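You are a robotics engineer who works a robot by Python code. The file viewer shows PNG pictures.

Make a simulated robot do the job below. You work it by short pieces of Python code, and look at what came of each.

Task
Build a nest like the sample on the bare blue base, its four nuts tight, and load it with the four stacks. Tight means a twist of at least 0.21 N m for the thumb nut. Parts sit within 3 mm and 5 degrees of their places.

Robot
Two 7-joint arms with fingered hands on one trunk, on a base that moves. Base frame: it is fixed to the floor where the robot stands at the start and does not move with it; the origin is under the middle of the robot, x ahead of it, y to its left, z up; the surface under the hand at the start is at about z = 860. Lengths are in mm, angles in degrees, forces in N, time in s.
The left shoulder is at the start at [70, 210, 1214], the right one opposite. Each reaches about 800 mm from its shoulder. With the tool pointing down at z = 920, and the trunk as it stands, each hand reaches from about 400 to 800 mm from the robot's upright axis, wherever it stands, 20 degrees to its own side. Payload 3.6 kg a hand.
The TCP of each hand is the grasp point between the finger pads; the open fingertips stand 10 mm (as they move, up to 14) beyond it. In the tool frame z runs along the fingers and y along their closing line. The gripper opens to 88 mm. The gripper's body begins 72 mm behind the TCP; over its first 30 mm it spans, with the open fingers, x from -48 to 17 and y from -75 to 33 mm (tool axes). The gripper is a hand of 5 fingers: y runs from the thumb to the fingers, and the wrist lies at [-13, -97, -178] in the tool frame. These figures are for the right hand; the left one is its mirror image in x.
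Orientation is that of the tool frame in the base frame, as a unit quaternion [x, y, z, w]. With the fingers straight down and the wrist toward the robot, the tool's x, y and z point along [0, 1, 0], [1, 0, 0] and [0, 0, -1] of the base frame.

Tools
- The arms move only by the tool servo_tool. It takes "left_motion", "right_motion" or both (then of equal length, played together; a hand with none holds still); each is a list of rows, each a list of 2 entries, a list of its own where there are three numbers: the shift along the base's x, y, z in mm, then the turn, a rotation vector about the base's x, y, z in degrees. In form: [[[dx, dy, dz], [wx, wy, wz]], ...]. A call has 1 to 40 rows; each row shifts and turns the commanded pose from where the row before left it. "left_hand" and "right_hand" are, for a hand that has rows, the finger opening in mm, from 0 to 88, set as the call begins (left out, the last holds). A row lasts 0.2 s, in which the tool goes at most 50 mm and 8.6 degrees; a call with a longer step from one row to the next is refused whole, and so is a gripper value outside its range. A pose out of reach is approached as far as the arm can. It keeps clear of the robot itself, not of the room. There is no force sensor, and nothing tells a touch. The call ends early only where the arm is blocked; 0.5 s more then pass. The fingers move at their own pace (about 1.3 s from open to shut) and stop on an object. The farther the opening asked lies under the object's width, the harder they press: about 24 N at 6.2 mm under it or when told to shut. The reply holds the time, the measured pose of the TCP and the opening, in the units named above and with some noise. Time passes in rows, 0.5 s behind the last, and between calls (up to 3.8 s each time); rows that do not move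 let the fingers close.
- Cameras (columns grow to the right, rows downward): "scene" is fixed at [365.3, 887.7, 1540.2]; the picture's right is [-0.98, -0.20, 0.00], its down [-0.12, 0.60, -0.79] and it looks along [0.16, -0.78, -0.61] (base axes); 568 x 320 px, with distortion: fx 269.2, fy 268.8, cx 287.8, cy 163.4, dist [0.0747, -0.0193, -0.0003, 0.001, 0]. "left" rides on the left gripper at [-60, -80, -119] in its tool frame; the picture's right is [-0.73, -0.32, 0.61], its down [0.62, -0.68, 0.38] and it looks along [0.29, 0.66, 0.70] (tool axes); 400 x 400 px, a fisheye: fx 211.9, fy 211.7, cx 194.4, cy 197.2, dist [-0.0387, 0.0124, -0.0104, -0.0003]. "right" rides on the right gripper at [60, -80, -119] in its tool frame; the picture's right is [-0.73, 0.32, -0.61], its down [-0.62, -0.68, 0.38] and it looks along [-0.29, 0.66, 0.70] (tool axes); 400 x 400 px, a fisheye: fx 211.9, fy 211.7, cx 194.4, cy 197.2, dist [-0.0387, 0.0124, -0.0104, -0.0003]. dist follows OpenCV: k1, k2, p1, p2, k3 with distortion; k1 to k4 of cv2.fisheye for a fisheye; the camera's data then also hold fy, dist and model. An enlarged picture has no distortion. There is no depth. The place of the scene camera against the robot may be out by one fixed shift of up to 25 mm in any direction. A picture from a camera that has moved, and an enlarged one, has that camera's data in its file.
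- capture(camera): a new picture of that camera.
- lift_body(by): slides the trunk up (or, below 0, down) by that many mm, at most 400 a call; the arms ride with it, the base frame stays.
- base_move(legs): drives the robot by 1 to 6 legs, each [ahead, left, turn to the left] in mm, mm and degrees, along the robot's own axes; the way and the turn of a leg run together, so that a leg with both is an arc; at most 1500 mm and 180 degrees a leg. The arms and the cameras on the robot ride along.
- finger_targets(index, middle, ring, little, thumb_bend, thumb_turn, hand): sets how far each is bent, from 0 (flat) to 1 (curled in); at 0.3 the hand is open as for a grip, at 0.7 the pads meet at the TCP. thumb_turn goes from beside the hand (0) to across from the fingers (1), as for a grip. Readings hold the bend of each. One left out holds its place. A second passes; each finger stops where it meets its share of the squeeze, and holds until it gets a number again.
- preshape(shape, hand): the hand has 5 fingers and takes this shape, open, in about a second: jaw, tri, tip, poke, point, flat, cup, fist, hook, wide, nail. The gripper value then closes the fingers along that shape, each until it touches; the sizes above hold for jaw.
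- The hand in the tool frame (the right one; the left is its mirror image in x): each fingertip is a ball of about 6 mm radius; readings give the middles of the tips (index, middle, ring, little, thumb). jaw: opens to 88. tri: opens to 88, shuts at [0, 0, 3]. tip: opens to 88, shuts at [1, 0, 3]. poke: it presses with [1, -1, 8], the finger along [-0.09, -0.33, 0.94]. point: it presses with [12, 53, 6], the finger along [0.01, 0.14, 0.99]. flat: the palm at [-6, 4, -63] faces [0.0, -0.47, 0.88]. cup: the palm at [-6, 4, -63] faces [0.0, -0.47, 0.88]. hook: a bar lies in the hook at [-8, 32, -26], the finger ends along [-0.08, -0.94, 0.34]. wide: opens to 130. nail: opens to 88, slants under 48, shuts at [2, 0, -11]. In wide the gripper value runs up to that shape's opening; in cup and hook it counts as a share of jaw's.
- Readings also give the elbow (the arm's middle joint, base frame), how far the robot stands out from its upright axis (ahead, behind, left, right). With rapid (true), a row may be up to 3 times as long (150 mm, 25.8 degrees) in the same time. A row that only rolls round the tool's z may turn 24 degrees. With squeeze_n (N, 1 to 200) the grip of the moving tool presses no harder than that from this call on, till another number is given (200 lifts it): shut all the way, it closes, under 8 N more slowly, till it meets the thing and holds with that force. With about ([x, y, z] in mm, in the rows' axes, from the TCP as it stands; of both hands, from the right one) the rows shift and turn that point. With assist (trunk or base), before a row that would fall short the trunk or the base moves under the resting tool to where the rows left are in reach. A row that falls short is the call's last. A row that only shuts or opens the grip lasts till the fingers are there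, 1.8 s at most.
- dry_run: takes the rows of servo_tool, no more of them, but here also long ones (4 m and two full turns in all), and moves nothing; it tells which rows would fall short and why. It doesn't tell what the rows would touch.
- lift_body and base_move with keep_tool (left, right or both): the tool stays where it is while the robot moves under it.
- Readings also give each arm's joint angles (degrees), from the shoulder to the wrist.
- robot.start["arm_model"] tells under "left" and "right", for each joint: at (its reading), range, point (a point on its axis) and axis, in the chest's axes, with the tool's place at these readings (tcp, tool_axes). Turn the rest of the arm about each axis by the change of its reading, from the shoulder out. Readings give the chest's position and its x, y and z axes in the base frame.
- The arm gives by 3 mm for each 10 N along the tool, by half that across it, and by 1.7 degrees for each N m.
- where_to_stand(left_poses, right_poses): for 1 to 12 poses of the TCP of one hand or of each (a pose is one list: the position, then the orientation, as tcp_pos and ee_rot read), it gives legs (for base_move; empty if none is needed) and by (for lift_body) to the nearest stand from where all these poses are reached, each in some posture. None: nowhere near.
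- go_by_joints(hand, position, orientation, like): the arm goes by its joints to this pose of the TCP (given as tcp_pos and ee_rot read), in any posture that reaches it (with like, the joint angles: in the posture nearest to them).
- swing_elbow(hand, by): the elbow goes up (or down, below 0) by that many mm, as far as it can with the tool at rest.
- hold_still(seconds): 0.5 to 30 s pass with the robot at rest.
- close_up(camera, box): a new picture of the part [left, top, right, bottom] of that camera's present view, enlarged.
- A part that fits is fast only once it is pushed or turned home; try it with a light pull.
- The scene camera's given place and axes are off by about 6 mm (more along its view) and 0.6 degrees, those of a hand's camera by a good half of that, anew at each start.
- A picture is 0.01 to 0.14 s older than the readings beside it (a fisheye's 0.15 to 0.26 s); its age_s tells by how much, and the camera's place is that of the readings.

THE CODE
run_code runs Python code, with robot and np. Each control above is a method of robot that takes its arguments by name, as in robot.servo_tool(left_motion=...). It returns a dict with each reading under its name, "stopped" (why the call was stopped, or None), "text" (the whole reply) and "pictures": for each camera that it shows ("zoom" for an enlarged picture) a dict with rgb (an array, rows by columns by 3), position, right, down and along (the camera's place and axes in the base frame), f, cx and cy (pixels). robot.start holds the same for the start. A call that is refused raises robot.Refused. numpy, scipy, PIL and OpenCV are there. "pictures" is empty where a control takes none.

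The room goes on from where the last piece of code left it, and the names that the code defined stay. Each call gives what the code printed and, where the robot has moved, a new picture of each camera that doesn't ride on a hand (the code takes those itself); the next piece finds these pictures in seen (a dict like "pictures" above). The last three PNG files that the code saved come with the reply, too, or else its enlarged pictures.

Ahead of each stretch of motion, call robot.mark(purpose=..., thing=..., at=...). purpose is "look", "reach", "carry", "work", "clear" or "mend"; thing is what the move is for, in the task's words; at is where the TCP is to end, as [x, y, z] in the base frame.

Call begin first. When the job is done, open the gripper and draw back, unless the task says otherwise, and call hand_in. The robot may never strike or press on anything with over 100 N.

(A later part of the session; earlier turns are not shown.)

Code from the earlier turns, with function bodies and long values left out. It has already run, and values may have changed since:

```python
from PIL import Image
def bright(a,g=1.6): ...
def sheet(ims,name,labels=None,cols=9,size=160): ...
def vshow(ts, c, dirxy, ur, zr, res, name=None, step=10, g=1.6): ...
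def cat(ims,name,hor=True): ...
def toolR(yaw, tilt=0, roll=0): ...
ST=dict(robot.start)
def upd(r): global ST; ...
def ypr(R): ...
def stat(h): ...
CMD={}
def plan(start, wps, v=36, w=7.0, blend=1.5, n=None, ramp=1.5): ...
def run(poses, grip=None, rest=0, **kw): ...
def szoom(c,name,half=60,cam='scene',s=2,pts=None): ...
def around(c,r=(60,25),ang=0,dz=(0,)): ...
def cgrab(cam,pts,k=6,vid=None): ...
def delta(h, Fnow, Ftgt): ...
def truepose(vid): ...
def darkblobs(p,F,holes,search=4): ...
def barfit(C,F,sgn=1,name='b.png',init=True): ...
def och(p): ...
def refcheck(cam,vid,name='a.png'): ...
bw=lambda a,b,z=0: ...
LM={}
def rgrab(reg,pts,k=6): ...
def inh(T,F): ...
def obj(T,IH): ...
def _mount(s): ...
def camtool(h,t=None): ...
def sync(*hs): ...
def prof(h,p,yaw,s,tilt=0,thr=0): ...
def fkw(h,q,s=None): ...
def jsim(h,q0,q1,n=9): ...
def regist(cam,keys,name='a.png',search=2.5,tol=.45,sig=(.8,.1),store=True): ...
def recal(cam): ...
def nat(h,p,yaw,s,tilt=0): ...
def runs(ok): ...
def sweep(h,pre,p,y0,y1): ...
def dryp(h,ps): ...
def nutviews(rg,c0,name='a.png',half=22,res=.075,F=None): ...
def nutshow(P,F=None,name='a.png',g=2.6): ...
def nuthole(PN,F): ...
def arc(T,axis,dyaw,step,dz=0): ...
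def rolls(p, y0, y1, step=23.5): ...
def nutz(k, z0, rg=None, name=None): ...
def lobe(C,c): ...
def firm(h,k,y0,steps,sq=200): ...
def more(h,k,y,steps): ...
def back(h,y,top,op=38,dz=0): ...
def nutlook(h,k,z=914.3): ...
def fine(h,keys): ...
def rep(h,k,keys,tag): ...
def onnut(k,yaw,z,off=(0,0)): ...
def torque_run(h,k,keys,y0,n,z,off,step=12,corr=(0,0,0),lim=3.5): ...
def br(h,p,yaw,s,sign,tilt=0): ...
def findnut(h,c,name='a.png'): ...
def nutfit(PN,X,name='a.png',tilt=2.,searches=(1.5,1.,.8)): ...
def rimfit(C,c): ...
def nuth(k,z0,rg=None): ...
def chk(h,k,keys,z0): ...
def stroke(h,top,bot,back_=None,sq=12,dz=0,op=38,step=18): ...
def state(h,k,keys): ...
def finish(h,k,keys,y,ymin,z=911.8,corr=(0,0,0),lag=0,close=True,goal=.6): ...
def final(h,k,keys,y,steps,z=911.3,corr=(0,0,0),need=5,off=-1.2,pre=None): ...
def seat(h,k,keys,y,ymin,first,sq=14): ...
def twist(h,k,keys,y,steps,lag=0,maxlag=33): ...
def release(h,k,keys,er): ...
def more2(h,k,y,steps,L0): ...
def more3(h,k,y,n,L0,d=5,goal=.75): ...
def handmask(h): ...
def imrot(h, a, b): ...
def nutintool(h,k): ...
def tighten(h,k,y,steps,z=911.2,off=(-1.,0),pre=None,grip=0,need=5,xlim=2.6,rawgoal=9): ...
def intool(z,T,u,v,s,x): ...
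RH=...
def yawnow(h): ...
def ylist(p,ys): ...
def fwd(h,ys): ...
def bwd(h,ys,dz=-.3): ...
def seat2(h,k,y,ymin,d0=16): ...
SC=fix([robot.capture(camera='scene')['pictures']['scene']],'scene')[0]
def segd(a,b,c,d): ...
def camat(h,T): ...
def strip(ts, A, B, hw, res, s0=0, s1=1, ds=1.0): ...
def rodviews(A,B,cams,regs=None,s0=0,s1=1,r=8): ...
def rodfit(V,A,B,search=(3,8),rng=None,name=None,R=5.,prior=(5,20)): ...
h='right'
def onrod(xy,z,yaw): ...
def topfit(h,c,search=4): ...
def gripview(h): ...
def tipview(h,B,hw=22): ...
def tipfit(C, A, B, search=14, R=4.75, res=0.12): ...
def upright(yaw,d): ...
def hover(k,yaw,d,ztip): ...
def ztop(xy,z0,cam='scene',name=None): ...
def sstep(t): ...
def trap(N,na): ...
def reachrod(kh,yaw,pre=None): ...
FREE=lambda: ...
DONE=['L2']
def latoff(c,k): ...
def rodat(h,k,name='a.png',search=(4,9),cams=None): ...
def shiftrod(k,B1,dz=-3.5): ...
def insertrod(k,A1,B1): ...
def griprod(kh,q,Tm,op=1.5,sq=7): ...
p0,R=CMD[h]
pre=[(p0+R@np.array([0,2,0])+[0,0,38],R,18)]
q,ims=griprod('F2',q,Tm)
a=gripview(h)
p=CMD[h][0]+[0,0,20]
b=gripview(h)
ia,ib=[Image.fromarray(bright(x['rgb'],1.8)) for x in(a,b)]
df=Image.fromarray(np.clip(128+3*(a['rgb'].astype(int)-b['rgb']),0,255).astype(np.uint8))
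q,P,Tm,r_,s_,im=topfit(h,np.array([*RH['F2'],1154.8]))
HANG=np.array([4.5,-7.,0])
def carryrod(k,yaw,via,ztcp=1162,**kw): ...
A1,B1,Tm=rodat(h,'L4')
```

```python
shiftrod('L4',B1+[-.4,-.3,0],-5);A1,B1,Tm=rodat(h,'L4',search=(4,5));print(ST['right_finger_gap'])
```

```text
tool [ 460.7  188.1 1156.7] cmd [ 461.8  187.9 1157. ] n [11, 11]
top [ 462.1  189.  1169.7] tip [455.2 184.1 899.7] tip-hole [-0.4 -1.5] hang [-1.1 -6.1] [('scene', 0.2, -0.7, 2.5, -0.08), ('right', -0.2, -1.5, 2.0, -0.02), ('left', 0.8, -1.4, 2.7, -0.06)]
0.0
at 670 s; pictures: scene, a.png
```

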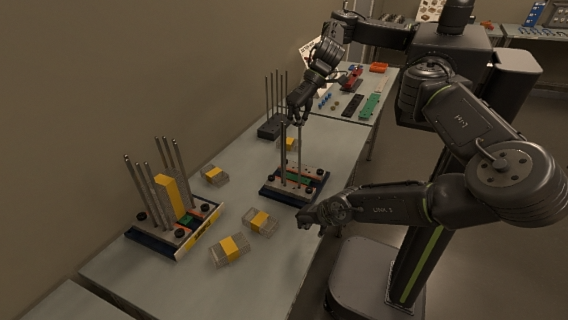

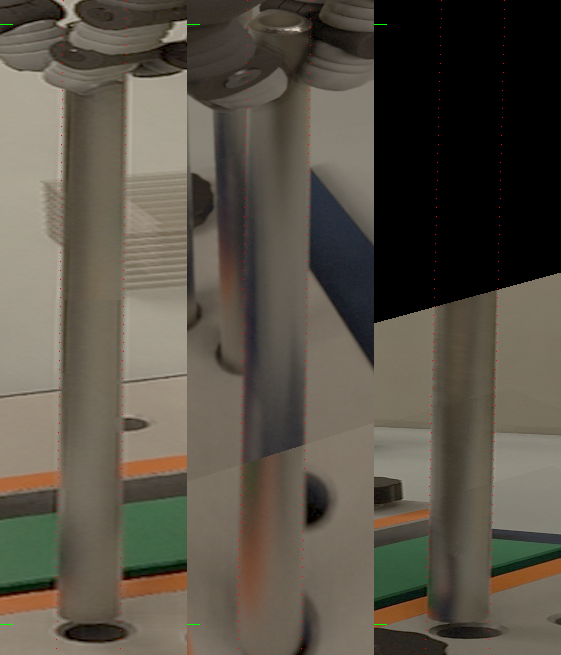

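```python
def insertrod(k,A1,B1,zend=1133.2,gain=.8):
    p0,R=CMD[h];e=gain*(LM[k][0]-B1)*[1,1,0];g=(LM[k][0]-(A1+(B1-A1)*17/270))*[1,1,0];zf=zend-p0[2]
    wps=[(p0+e+[0,0,-2.5],R,2.5),(p0+e+[0,0,-10],R,4),(p0+g+[0,0,-18],R,6),(p0+g+[0,0,zf],R,5)]
    run({h:plan(CMD[h],wps,blend=1)},rest=1);stat(h)
    q,P,Tm,r_,s_,im=topfit(h,np.array([*LM[k][0][:2],1147.]),7);print('top in tool',q,'score %.2f'%s_,'top-hole',(P-LM[k][0])[:2],[ST['right_fingertips'][i] for i in(0,1,4)])
    c=np.array([*LM[k][0][:2],897.]);C=cgrab('scene',around(c,(10,10),0,(0,12)));i0=vshow(C,c,np.cross(c-SC['position'],[0,0,1]),(-14,14),(885,915),.08,None,step=50,g=1.8)
    cat([ztop(LM[k][0],1147),i0,im],'a.png');return q,s_,P
q,s_,P=insertrod('L4',A1,B1)
```

```text
right t 672.2 tcp [ 455.1  184.9 1134.5] ypr [45.  -0.   0.4] cmd [ 455.7  184.9 1133.2] [45. -0.  0.] gap 0.0 q [93.0, -4.0, -91.2, 102.5, 63.1, -64.0, 55.2] elb [378.9, -187.2, 1321.6]
top in tool [  7.6   2.  -13.5] score 0.18 top-hole [-2.8  5.8] [[7.6, 2.2, 3.0], [-7.4, 4.4, 2.9], [-1.6, -5.2, 2.0]]
at 672 s; pictures: scene, a.png
```

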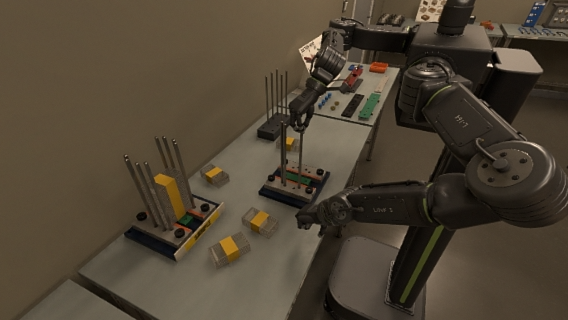

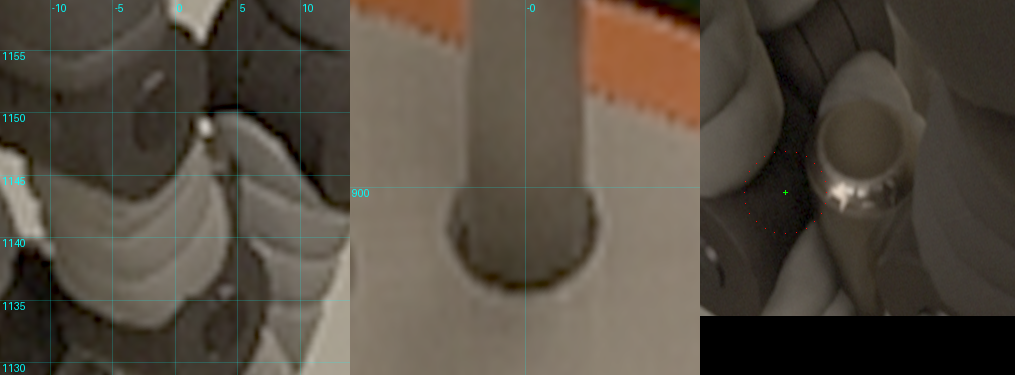

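```python
def letgo(k):
    robot.mark(purpose='clear',thing='rod',at=[float(x) for x in CMD[h][0]+[0,0,36]])
    run({h:[CMD[h]]*3},{h:22},rest=0);DONE.append(k);print('gap',ST['right_finger_gap']);return [(CMD[h][0]+[0,0,38],CMD[h][1],18)]
pre=letgo('L4')
q,s_,im,Tm=reachrod('B2',20,pre);assert s_>.17 and np.abs(q[:2]).max()<5
q,ims=griprod('B2',q,Tm,0,5);sheet([im]+ims+[ztop(LM['L4'][0],1147)],'a.png',size=350)
```

```text
gap 21.4
hover [-3.   1.3 15.6] score 0.22 [-0.7  0.2  0.4] [20.1 -0.2  0.3]
gripped [ -0.5  -0.8 -16.5] score 0.23 gap 2.7 [[7.8, 2.5, 2.6], [-6.8, 5.5, 3.2], [-0.1, -8.9, 2.0]]
at 681 s; pictures: scene, tmp.png, a.png
```

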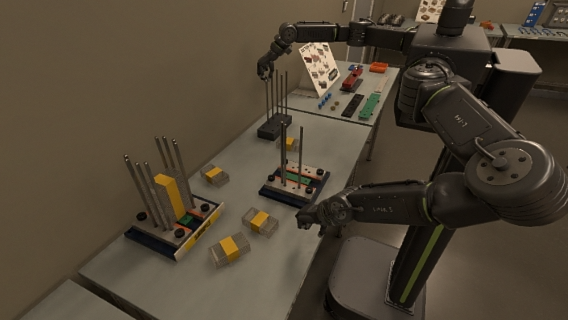

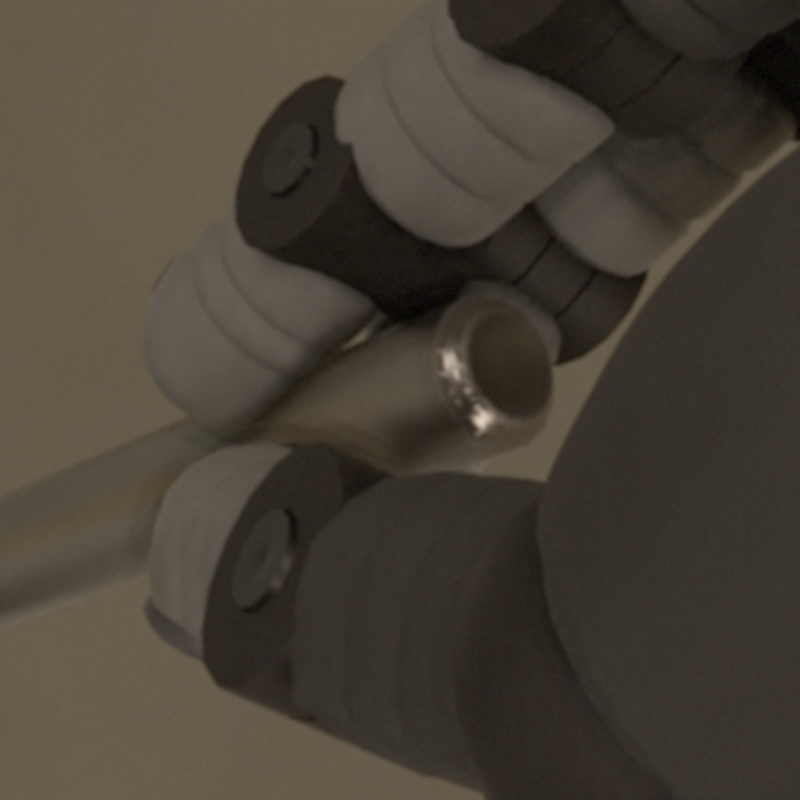

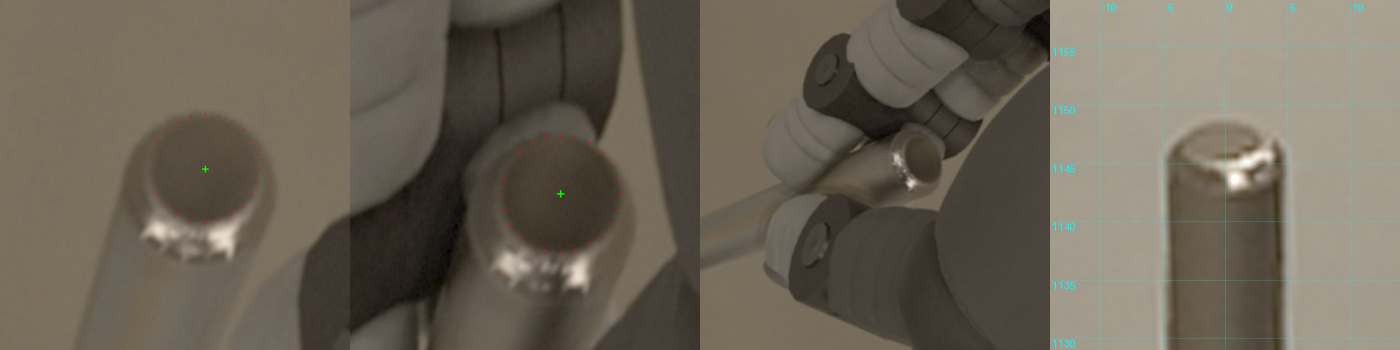

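```python
HANG=np.array([1.5,-6.5,0])
ps=carryrod('L3',78,-60);print(ST['right_finger_gap'],[ST['right_fingertips'][i] for i in(0,1,4)]);print([round(latoff(c,'L3'),1) for c in('scene','left')])
A1,B1,Tm=rodat(h,'L3');gripview(h);szoom(B1,'b.png',20,pts=[B1,LM['L3'][0]])
```

```text
right t 686.6 tcp [ 477.6  199.6 1162.2] ypr [77.8 -0.3  0.4] cmd [ 477.2  198.3 1162. ] [78. -0.  0.] gap 2.5 q [93.7, -5.6, -87.2, 85.9, 93.8, -55.7, 0.0] elb [379.3, -177.8, 1325.6]
2.5 [[7.8, 2.5, 2.6], [-6.8, 5.5, 3.2], [-0.1, -8.9, 2.0]]
[np.float64(19.4), np.float64(13.4)]
tool [ 476.3  199.8 1161.8] cmd [ 477.2  198.3 1162. ] n [10, 9]
top [ 476.4  199.4 1174.8] tip [477.9 193.9 904.8] tip-hole [3.6 1.6] hang [-4.6 -4. ] [('scene', 0.2, 2.1, 3.0, -1.71), ('right', -0.6, -1.9, 1.5, -0.75), ('left', -3.4, 4.5, 2.3, 0.88)]
at 687 s; pictures: scene, a.png, tmp.png, b.png
```

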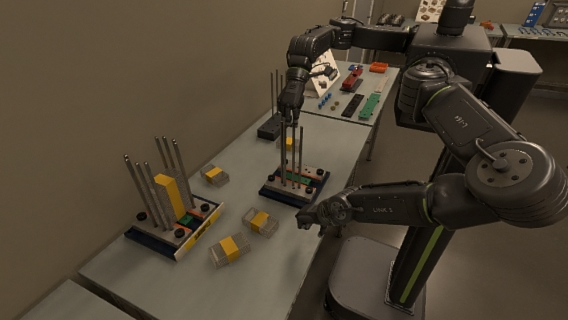

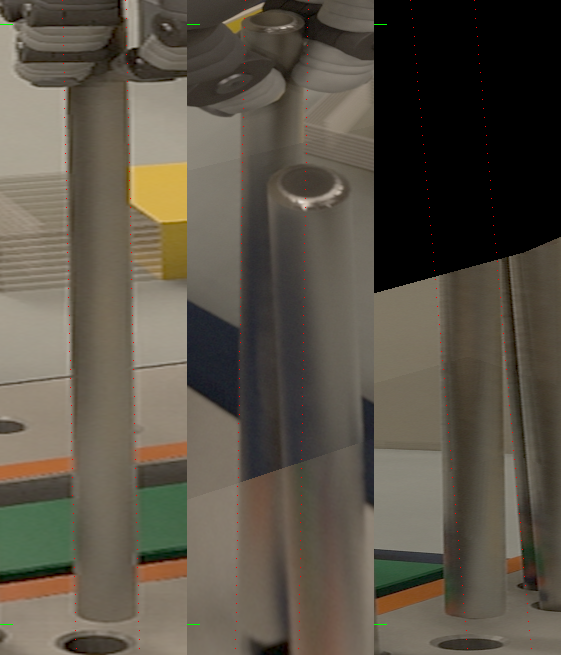

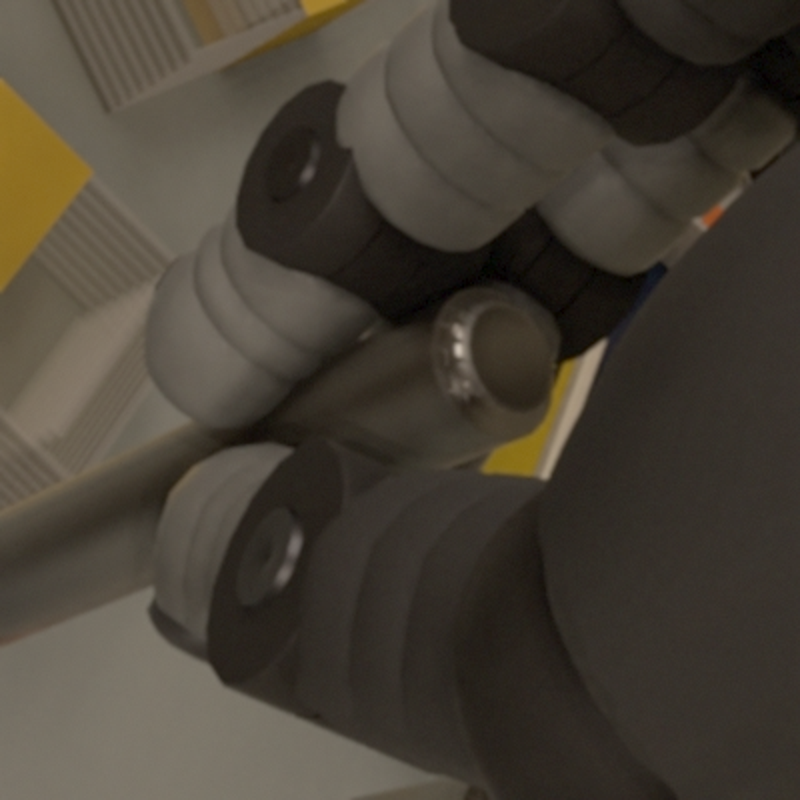

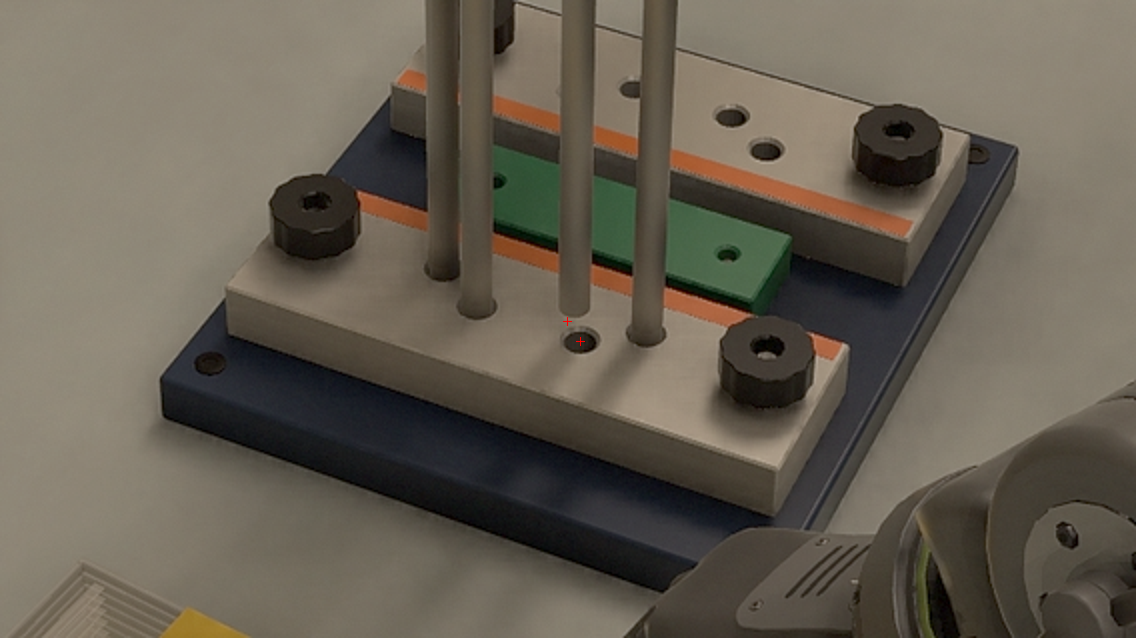

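```python
def rodat(h,k,name='a.png',search=(2.4,9),cams=None):
    keys=FREE();cams=cams or [c for c in('scene','right','left') if c=='right' or latoff(c,k)>9.5];regs={c:fine(c,keys) for c in('right','left') if c in cams}
    Tm=regs[h]['tool'];A=Tm[0]+Tm[1]@np.array([0,1.3,-14]);B=np.array([*LM[k][0][:2],A[2]-270])
    print('tool',Tm[0],'cmd',CMD[h][0],'n',[regs[c]['n'] for c in regs])
    V=rodviews(A,B,cams,regs,r=10);A1,B1,inf=rodfit(V,A,B,search,name=name,R=4.75,rng={'scene':(.14,.98),'right':(.25,.98),'left':(.72,.98)},prior=(1.2,20))
    print('top',A1,'tip',B1,'tip-hole',(B1-LM[k][0])[:2],'hang',(Tm[1].T@(B1-Tm[0]))[:2],[(c,float(a),float(b),q,e) for c,a,b,q,e in inf]);return A1,B1,Tm
A1,B1,Tm=rodat(h,'L3',name=None,search=(2.4,3))
shiftrod('L3',LM['L3'][0]+[2.2,-.8,0],-6);A1,B1,Tm=rodat(h,'L3',search=(2.4,4));print(ST['right_finger_gap'])
```

```text
tool [ 476.4  199.6 1161.9] cmd [ 477.2  198.3 1162. ] n [10, 9]
top [ 477.3  199.7 1175.9] tip [476.5 191.9 905.9] tip-hole [ 2.2 -0.3] hang [-3.6 -6.2] [('scene', 0.2, 2.0, 2.4, -0.09), ('right', -1.4, -1.7, 1.4, -0.01), ('left', -0.2, 1.2, 3.2, -0.03)]
tool [ 474.1  199.2 1155.2] cmd [ 475.   199.1 1156. ] n [9, 9]
top [ 475.1  199.6 1169.2] tip [475.  190.6 899.2] tip-hole [ 0.7 -1.7] hang [-4.5 -7.2] [('scene', 0.4, -0.1, 2.1, -0.48), ('right', -1.2, -1.9, 1.4, -0.18), ('left', 0.0, -0.7, 2.7, 0.09)]
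2.5
at 688 s; pictures: scene, a.png
```

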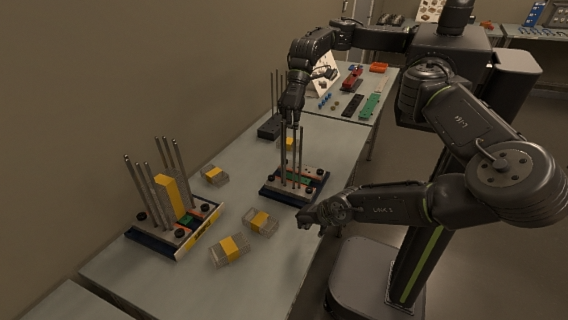

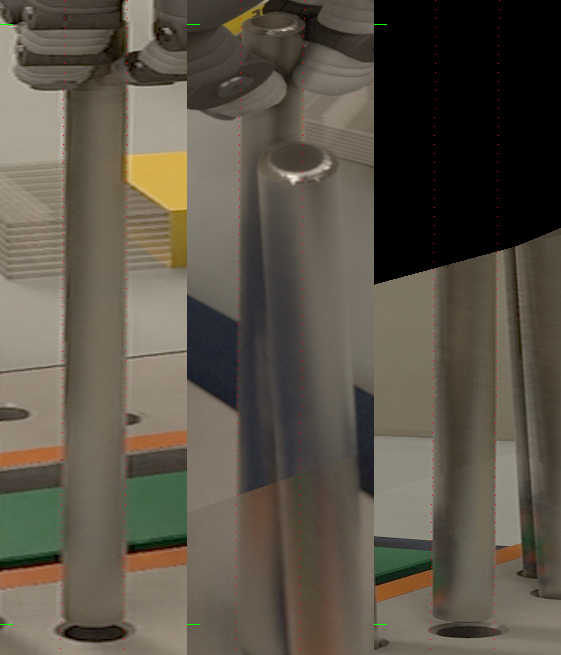

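```python
q,s_,P=insertrod('L3',A1,B1+[-.3,.2,0],1132.3);szoom([*LM['L3'][0][:2],1135],'b.png',30,'right',pts=[[*LM['L3'][0][:2],1147]])
```

```text
right t 689.8 tcp [ 475.3  194.1 1130.8] ypr [78.1 -0.1  0.2] cmd [ 474.2  192.3 1132.3] [78. -0.  0.] gap 1.9 q [90.8, -4.3, -89.7, 88.1, 90.6, -53.3, 0.8] elb [378.7, -187.3, 1308.3]
top in tool [ -4.6   7.3 -14.8] score 0.16 top-hole [6.  6.7] [[7.1, 1.1, 2.9], [-6.5, 3.5, 1.6], [-0.7, -5.6, 0.8]]
at 690 s; pictures: scene, a.png, b.png
```

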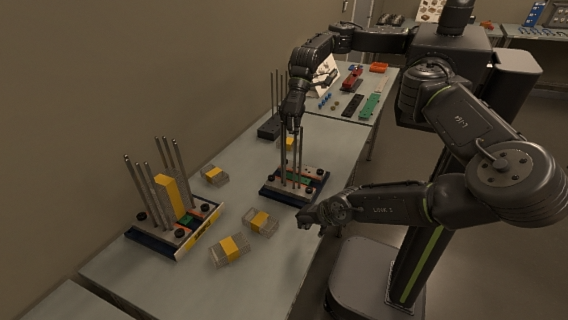

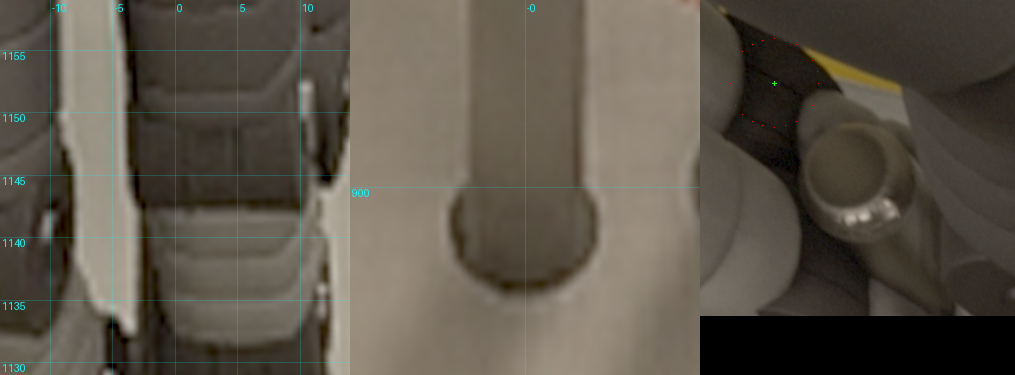

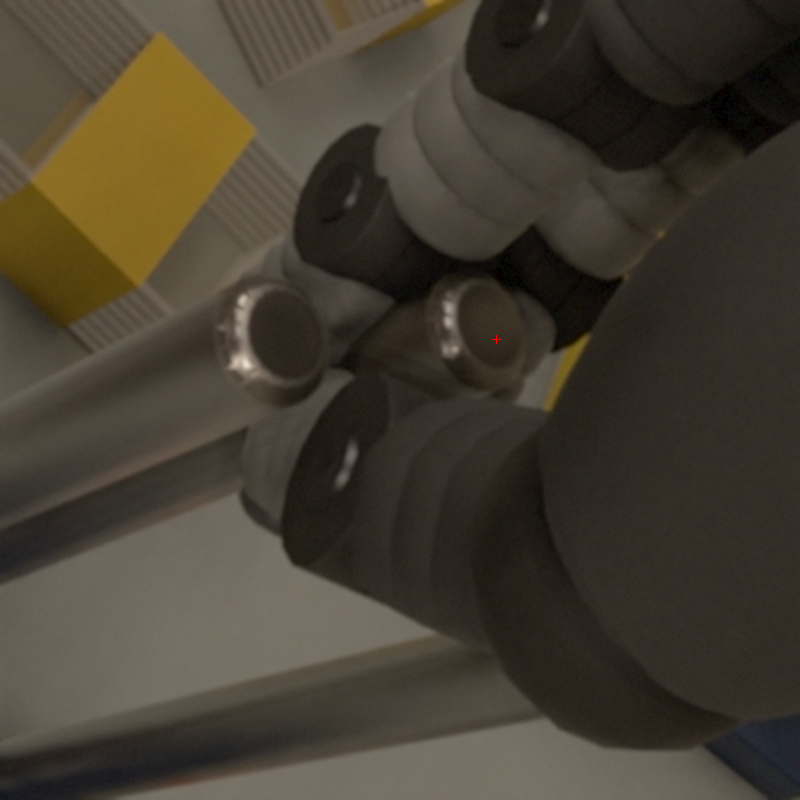

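```python
def griprod(kh,q,Tm,op=0,sq=5):
    h='right';c=.9*(q-[.4,1,0])*[1,1,0];p=CMD[h][0]+CMD[h][1]@c;p[2]=1121.3-.5*(Tm[0][2]-CMD[h][0][2])
    run({h:plan(CMD[h],[(p,CMD[h][1],15)])},rest=0);run({h:[CMD[h]]},{h:op},rest=2,squeeze_n=sq)
    q,P,Tm,r_,s_,im=topfit(h,np.array([*RH[kh],1134.8]));print('gripped',q,'score %.2f'%s_,'gap',ST['right_finger_gap'],[ST['right_fingertips'][i] for i in(0,1,4)])
    z=gripview(h);return q,[im,Image.fromarray(bright(z['rgb'],1.8))]
pre=letgo('L3')
q,s_,im,Tm=reachrod('F3',15,pre);assert s_>.17 and np.abs(q[:2]).max()<5
q,ims=griprod('F3',q,Tm);sheet([im]+ims+[ztop(LM['L3'][0],1147)],'a.png',size=350)
```

```text
gap 23.5
hover [-1.   1.2 15.7] score 0.22 [ 0.1 -0.2  0.5] [14.8 -0.1  0.2]
gripped [  1.1  -1.1 -14.8] score 0.20 gap 0.0 [[7.9, 3.6, 3.8], [-7.5, 3.4, 2.5], [-0.3, -9.1, 1.5]]
at 699 s; pictures: scene, tmp.png, a.png
```

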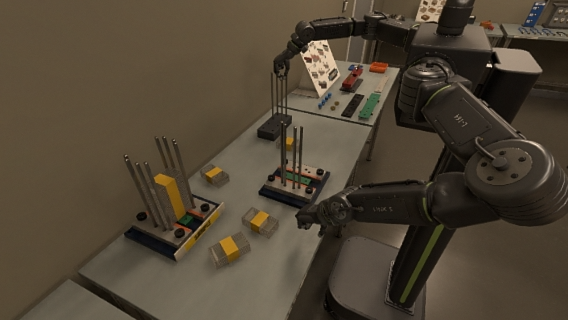

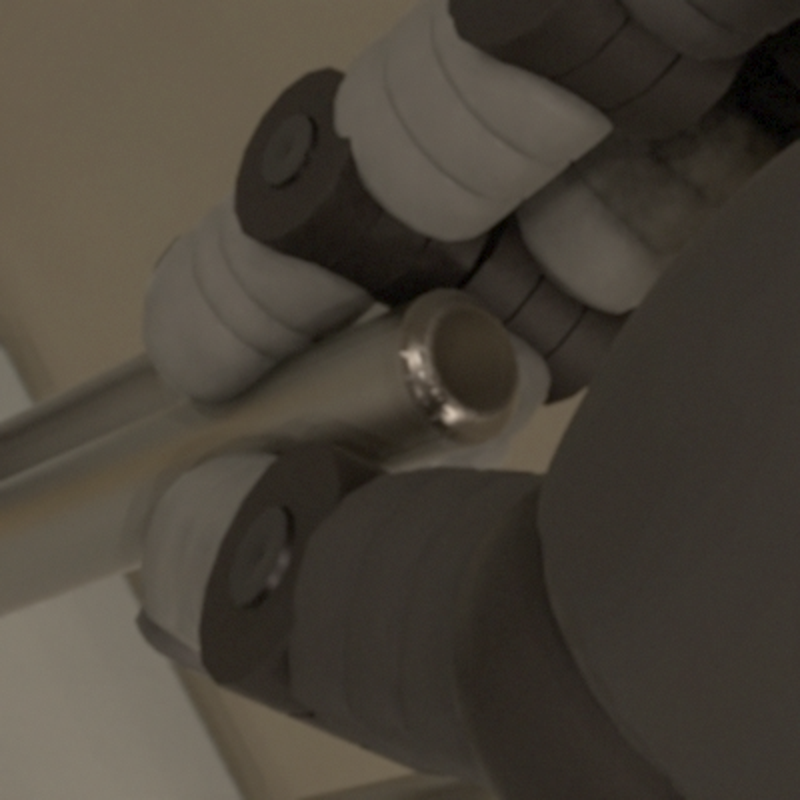

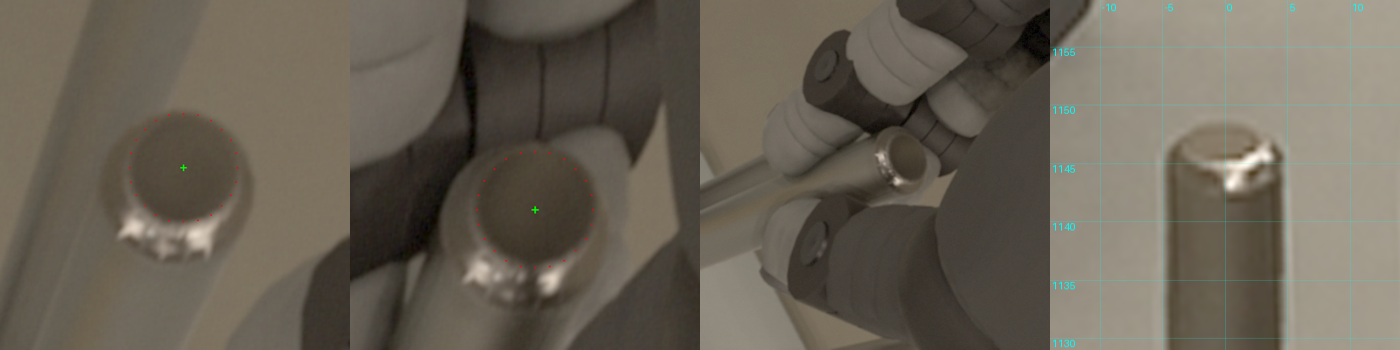

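```python
HANG=np.array([2.,-7,0])
ps=carryrod('R4',45,-70);print(ST['right_finger_gap'],[ST['right_fingertips'][i] for i in(0,1,4)]);print([round(latoff(c,'R4'),1) for c in('scene','left')])
A1,B1,Tm=rodat(h,'R4');gripview(h);szoom(B1,'b.png',20,pts=[B1,LM['R4'][0]])
```

```text
right t 704.3 tcp [ 437.4   98.1 1161.7] ypr [45.  -0.3  0.4] cmd [ 438.4   96.1 1162. ] [45. -0.  0.] gap 0.0 q [99.2, 12.5, -91.7, 118.1, 68.8, -61.9, 55.0] elb [356.4, -272.7, 1358.1]
0.0 [[8.1, 4.3, 4.1], [-7.5, 3.4, 2.5], [-0.8, -9.0, 3.3]]
[np.float64(35.8), np.float64(79.3)]
tool [ 437.5   97.9 1160.6] cmd [ 438.4   96.1 1162. ] n [8, 8]
top [ 436.5   98.5 1174.5] tip [430.5  96.8 904.5] tip-hole [-1.5  4.1] hang [ 2. -4.] [('scene', -2.2, -2.1, 4.9, -1.1), ('right', 0.0, 4.0, 2.7, -0.31), ('left', -2.4, 1.1, 2.9, 0.42)]
at 704 s; pictures: scene, a.png, tmp.png, b.png
```

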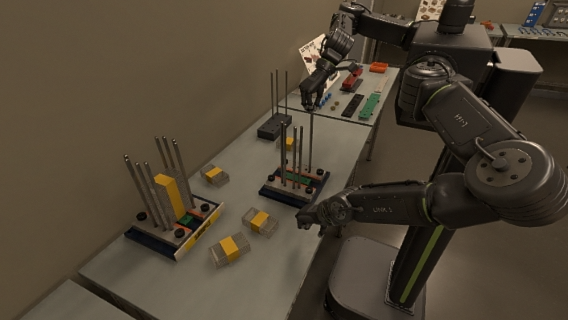

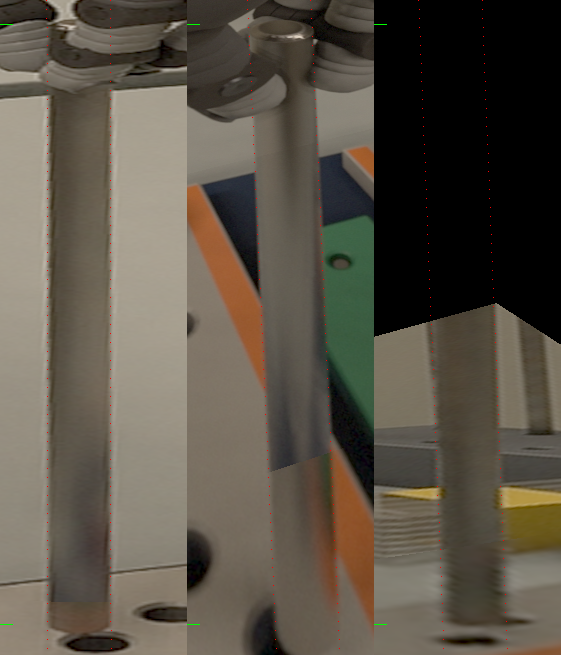

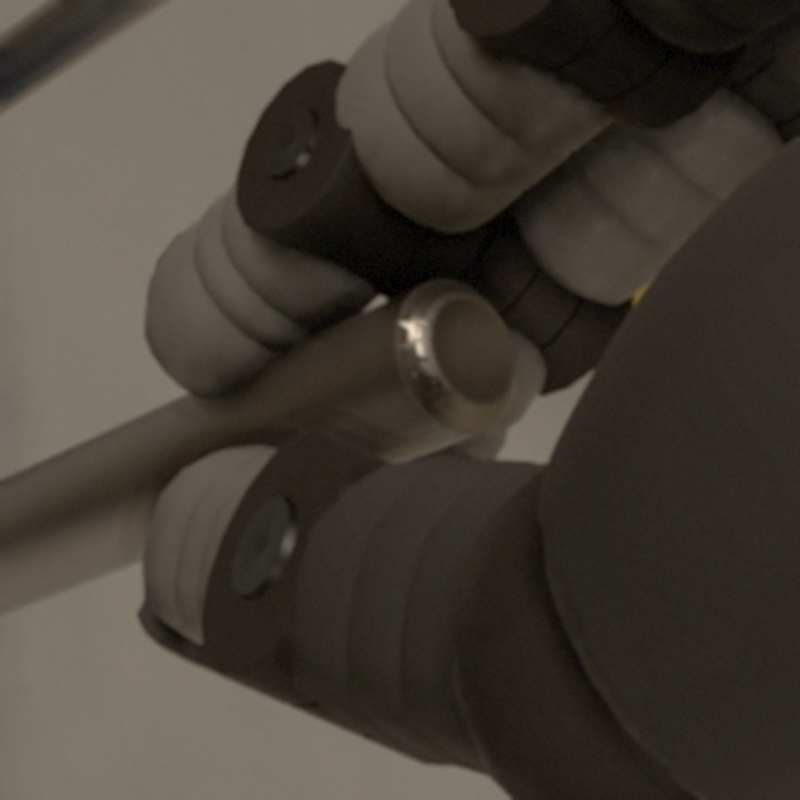

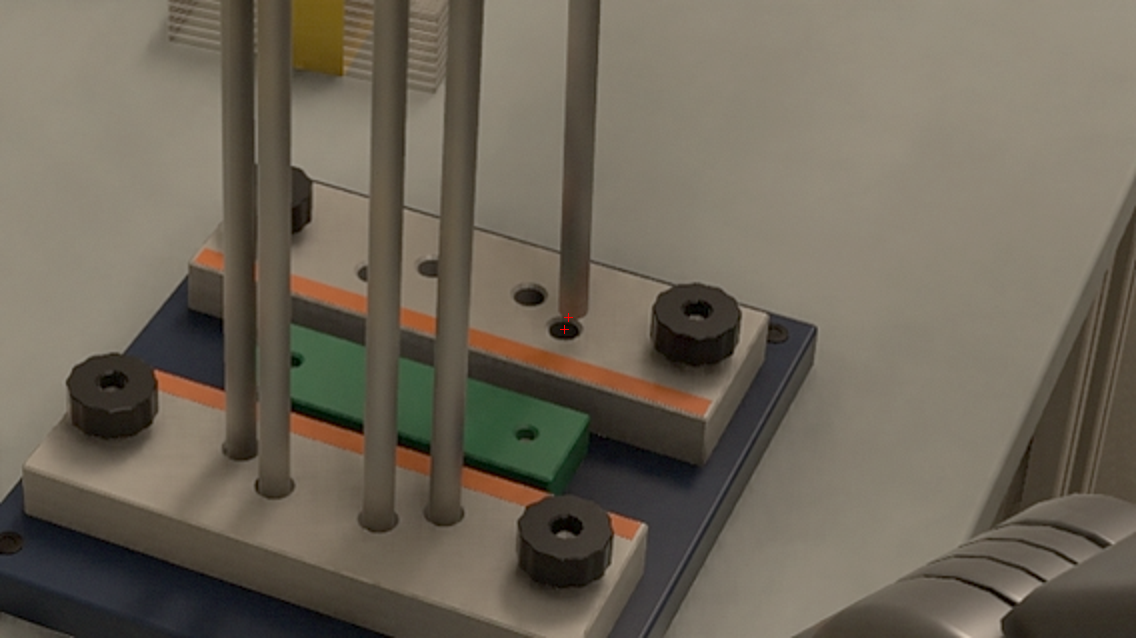

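```python
def placerod(k,B1,zend=1133.2,dz=-5):
    shiftrod(k,B1,dz);A1,B1,Tm=rodat(h,k,name='b.png',search=(2.4,4.5))
    if np.linalg.norm((B1-LM[k][0])[:2])<2.5:
        insertrod(k,A1,B1,zend);szoom([*LM[k][0][:2],1135],'c.png',30,'right',pts=[[*LM[k][0][:2],1147]])
    return A1,B1
A1,B1=placerod('R4',B1+[-.3,0,0])
```

```text
tool [ 440.2   92.1 1156.3] cmd [ 440.1   92.  1157. ] n [8, 8]
top [ 440.3   91.2 1170.3] tip [429.4  88.7 900.3] tip-hole [-2.6 -4. ] hang [ 2.7 -8.4] [('scene', -1.4, -2.3, 4.0, 0.7), ('right', -1.8, -3.4, 1.3, 0.22), ('left', -0.6, -4.5, 1.8, -0.37)]
at 705 s; pictures: scene, b.png
```

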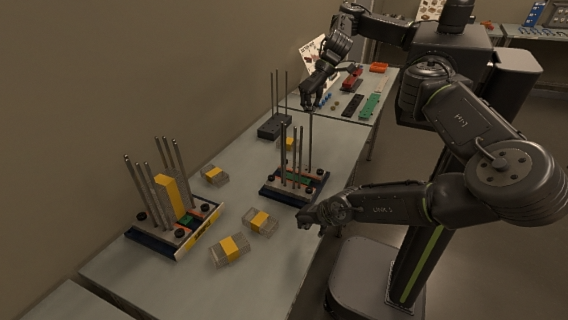

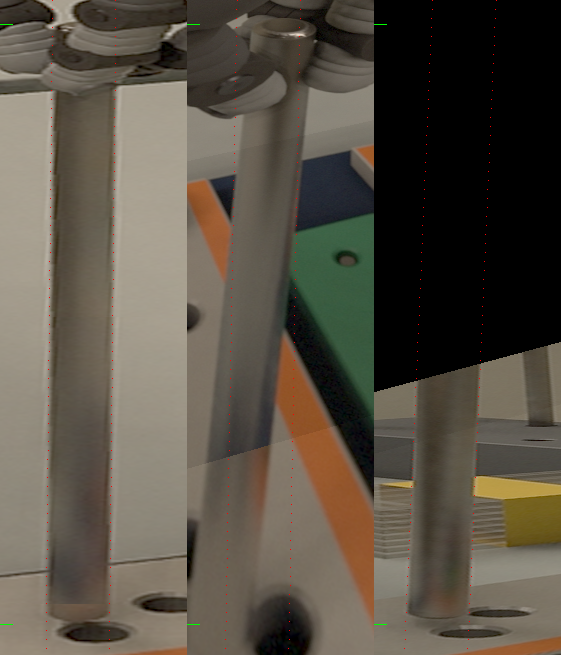

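```python
for i in range(4):
    upd(robot.hold_still(seconds=.5 if i else 2.));A1,B1,Tm=rodat(h,'R4',name='b.png',search=(2.4,10));print(ST['time'],ST['right_finger_gap'])
gripview(h)
```

```text
tool [ 439.9   91.2 1156. ] cmd [ 440.1   92.  1157. ] n [6, 8]
top [ 440.5   91.6 1170. ] tip [427.1  94.5 900. ] tip-hole [-4.9  1.9] hang [ 8.7 -5.9] [('scene', -0.8, -2.3, 4.5, 2.32), ('right', -0.6, 3.1, 2.7, 0.65), ('left', 2.0, -4.5, 2.4, -1.1)]
707.4 0.6
tool [ 439.7   91.2 1156. ] cmd [ 440.1   92.  1157. ] n [6, 8]
top [ 440.5   91.6 1170. ] tip [426.7  94.8 900. ] tip-hole [-5.3  2.2] hang [ 9.3 -5.9] [('scene', -0.6, -4.5, 4.6, 0.51), ('right', -0.6, 3.0, 2.7, 0.16), ('left', 1.8, -4.1, 2.4, -0.48)]
707.9 0.6
tool [ 439.6   91.1 1156. ] cmd [ 440.1   92.  1157. ] n [6, 8]
top [ 440.7   91.4 1170. ] tip [427.8  94.4 900. ] tip-hole [-4.2  1.8] hang [ 8.2 -5.4] [('scene', -0.2, -5.2, 4.7, -1.27), ('right', -0.6, 2.0, 2.6, -0.32), ('left', 2.0, -2.7, 2.3, 0.1)]
708.4 0.6
tool [ 441.4   92.2 1156.4] cmd [ 440.1   92.  1157. ] n [8, 8]
top [ 440.8   92.2 1170.4] tip [428.8  93.7 900.4] tip-hole [-3.2  1. ] hang [ 7.  -5.5] [('scene', -2.2, -5.1, 5.2, -2.01), ('right', -0.8, 0.9, 2.6, -0.53), ('left', -0.6, -1.9, 2.2, 0.45)]
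708.9 0.6
at 709 s; pictures: scene, b.png, tmp.png
```

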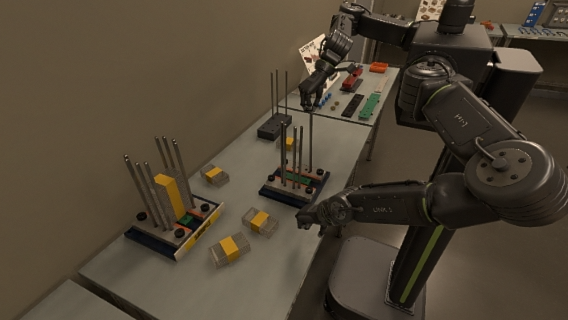

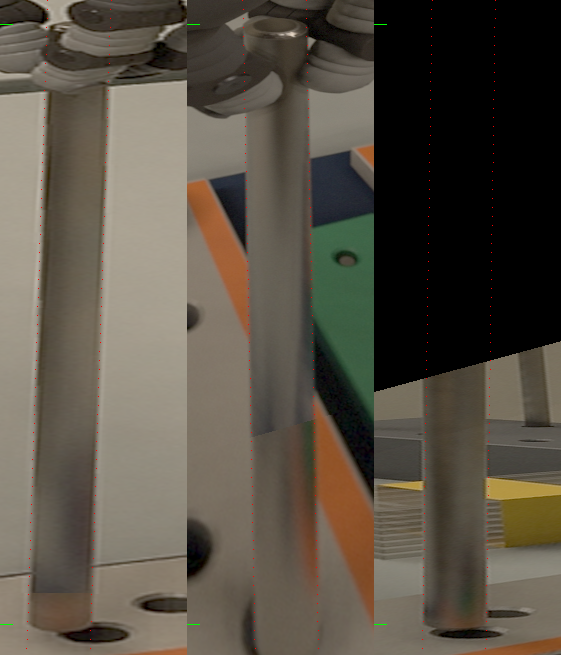

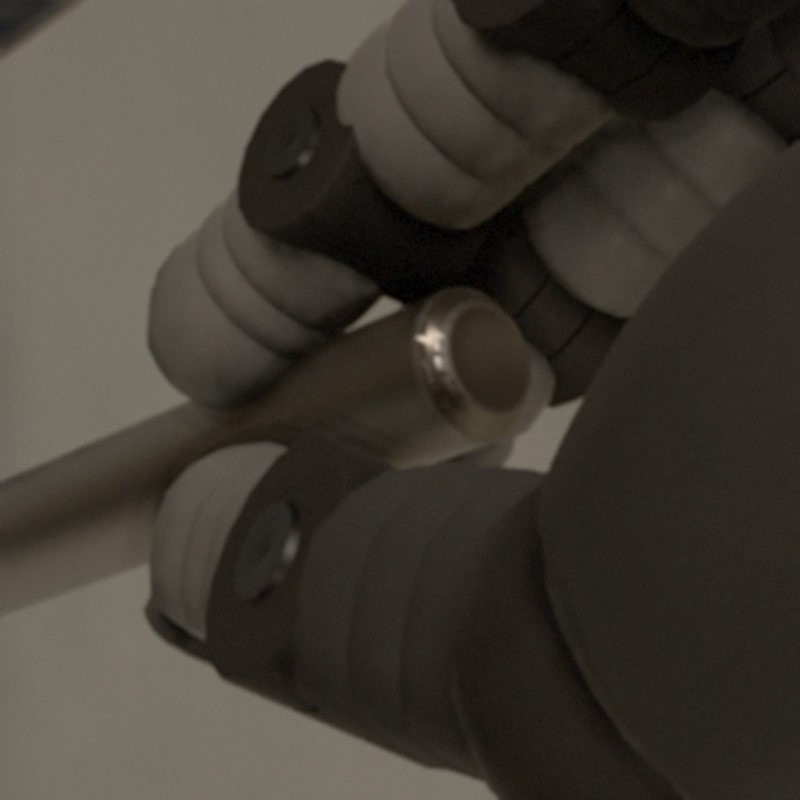

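```python
import io,contextlib
def swing(k,n=4,dt=.62,search=10):
    S=[]
    for i in range(n):
        upd(robot.hold_still(seconds=dt))
        with contextlib.redirect_stdout(io.StringIO()): A1,B1,Tm=rodat(h,k,name='b.png',search=(2.4,search),cams=['right','left'])
        S.append((B1-LM[k][0])[:2]);print(ST['time'],S[-1])
    return np.array(S),A1
S,A1=swing('R4',5);print(S.mean(0),S.std(0))
```

```text
709.5 [-2.7  2.5]
710.1 [-3.5  2.3]
710.7 [-3.7  1.2]
711.3 [-3.9  0.3]
711.9 [-3.9 -0.2]
[-3.5  1.2] [0.5 1. ]
at 712 s; pictures: scene, b.png
```

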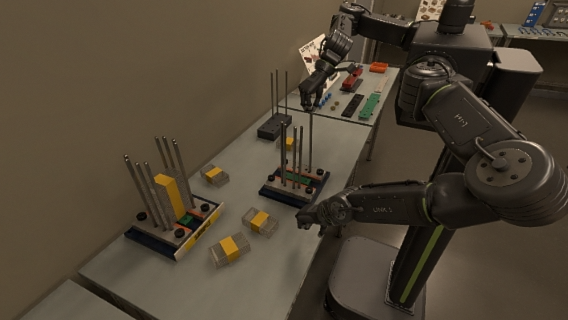

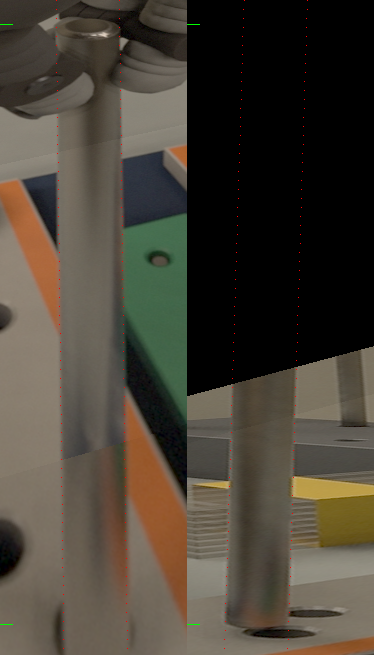

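```python
p=CMD[h][0]+[3.6,-.6,-1];run({h:plan(CMD[h],[(p,CMD[h][1],1.4)],blend=2.75)},rest=2)
A1,B1,Tm=rodat(h,'R4',name='a.png',search=(2.4,6))
S,_=swing('R4',2,.8,6)
```

```text
tool [ 445.    91.7 1154.8] cmd [ 443.7   91.4 1156. ] n [9, 8]
top [ 444.2   92.1 1168.7] tip [432.   91.  898.7] tip-hole [ 0.  -1.6] hang [ 6.  -7.3] [('scene', -2.4, 0.9, 3.2, 1.11), ('right', -0.4, -1.3, 2.4, 0.31), ('left', 0.8, -1.5, 2.3, -0.72)]
714.4 [ 0.9 -1.5]
715.2 [-0.4 -0.9]
at 715 s; pictures: scene, a.png, b.png
```

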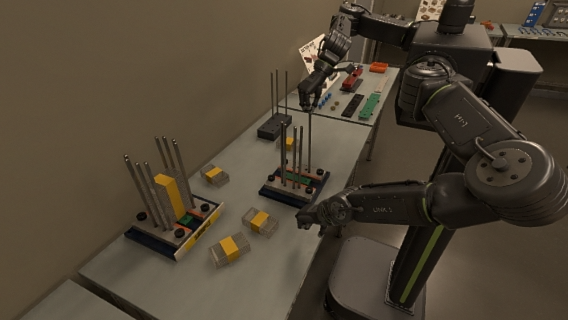

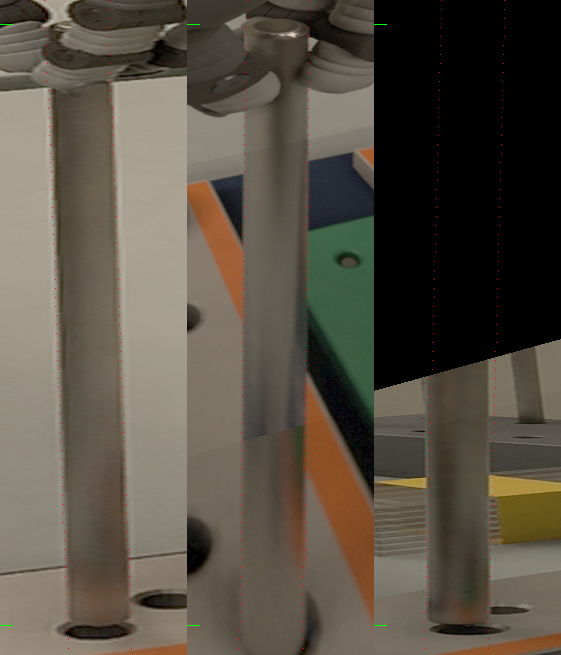

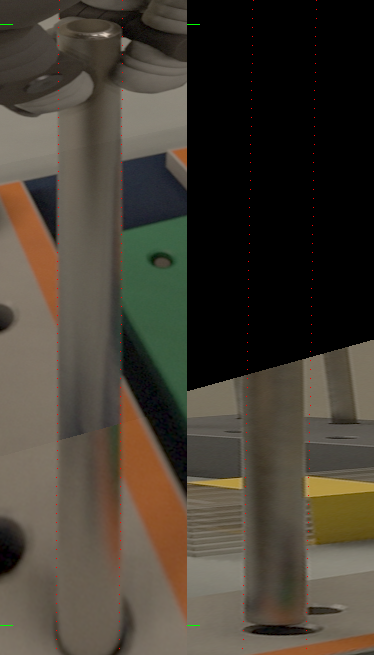

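```python
q,s_,P=insertrod('R4',A1,LM['R4'][0]+[.2,-1.2,0],1133);szoom([*LM['R4'][0][:2],1135],'b.png',30,'right',pts=[[*LM['R4'][0][:2],1147]])
```

```text
right t 717.6 tcp [ 432.5   92.8 1131.2] ypr [45.  -0.3  0.4] cmd [ 432.3   91.9 1133. ] [45. -0.  0.] gap 0.1 q [95.9, 13.6, -94.3, 120.1, 63.5, -61.1, 56.8] elb [353.7, -278.9, 1337.6]
top in tool [  8.2   1.8 -13.7] score 0.18 top-hole [-3.6  7.3] [[6.8, 2.4, 3.4], [-7.6, -0.2, 2.2], [1.3, -5.6, 0.6]]
at 718 s; pictures: scene, a.png, b.png
```

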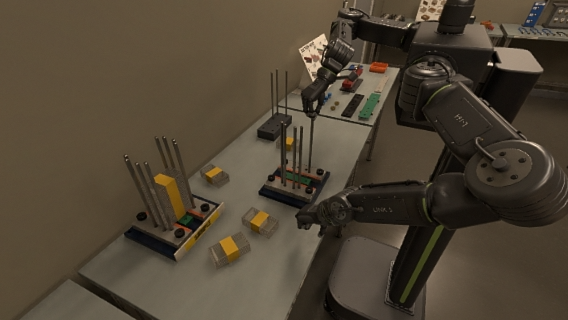

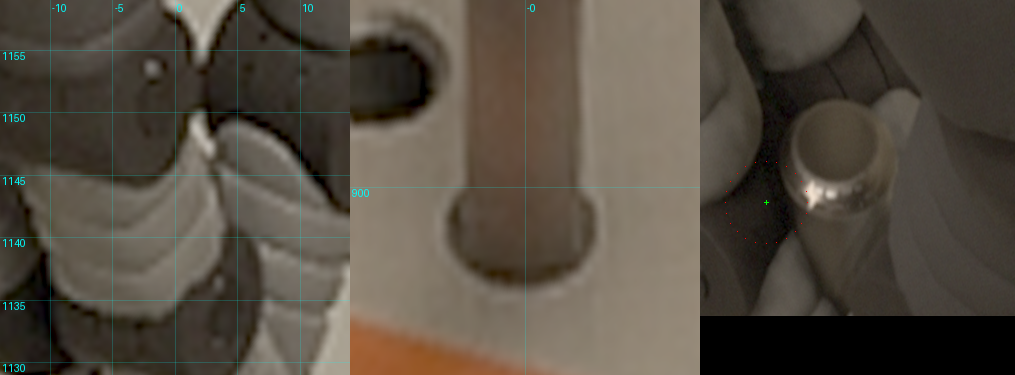

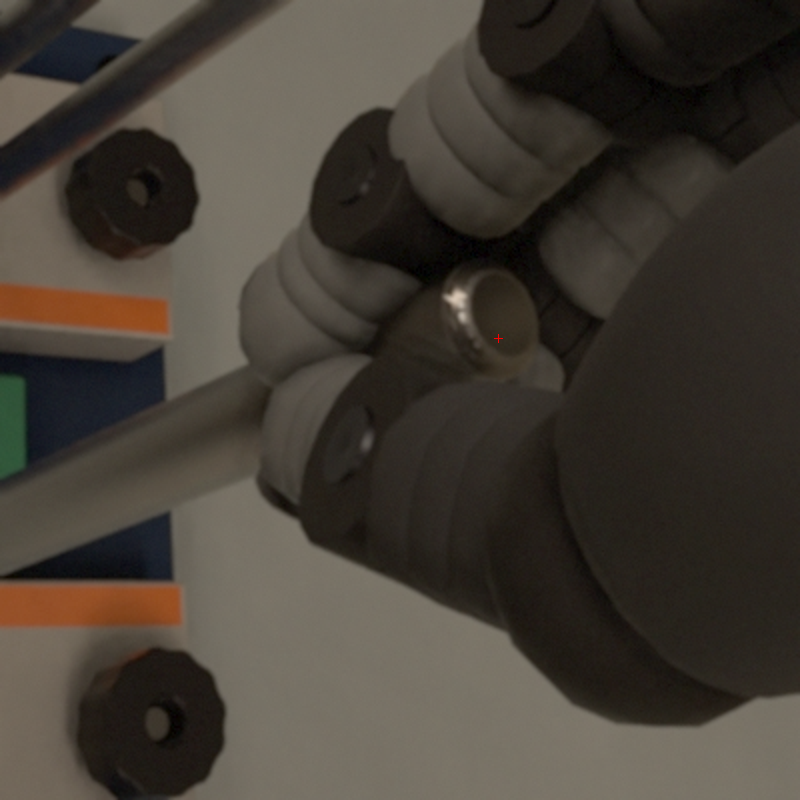

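```python
pre=letgo('R4')
q,s_,im,Tm=reachrod('B3',15,pre);assert s_>.17 and np.abs(q[:2]).max()<5
q,ims=griprod('B3',q,Tm,0,6);sheet([im]+ims+[ztop(LM['R4'][0],1147)],'a.png',size=350)
```

```text
gap 23.0
hover [-0.8  0.2 13.6] score 0.23 [ 2.6 -0.3 -1.6] [15.1 -0.1  0.1]
gripped [ -1.6   2.4 -13.1] score 0.20 gap 1.2 [[6.5, 4.4, 2.5], [-7.1, 8.4, 4.2], [-0.3, -6.6, 1.9]]
at 726 s; pictures: scene, tmp.png, a.png
```

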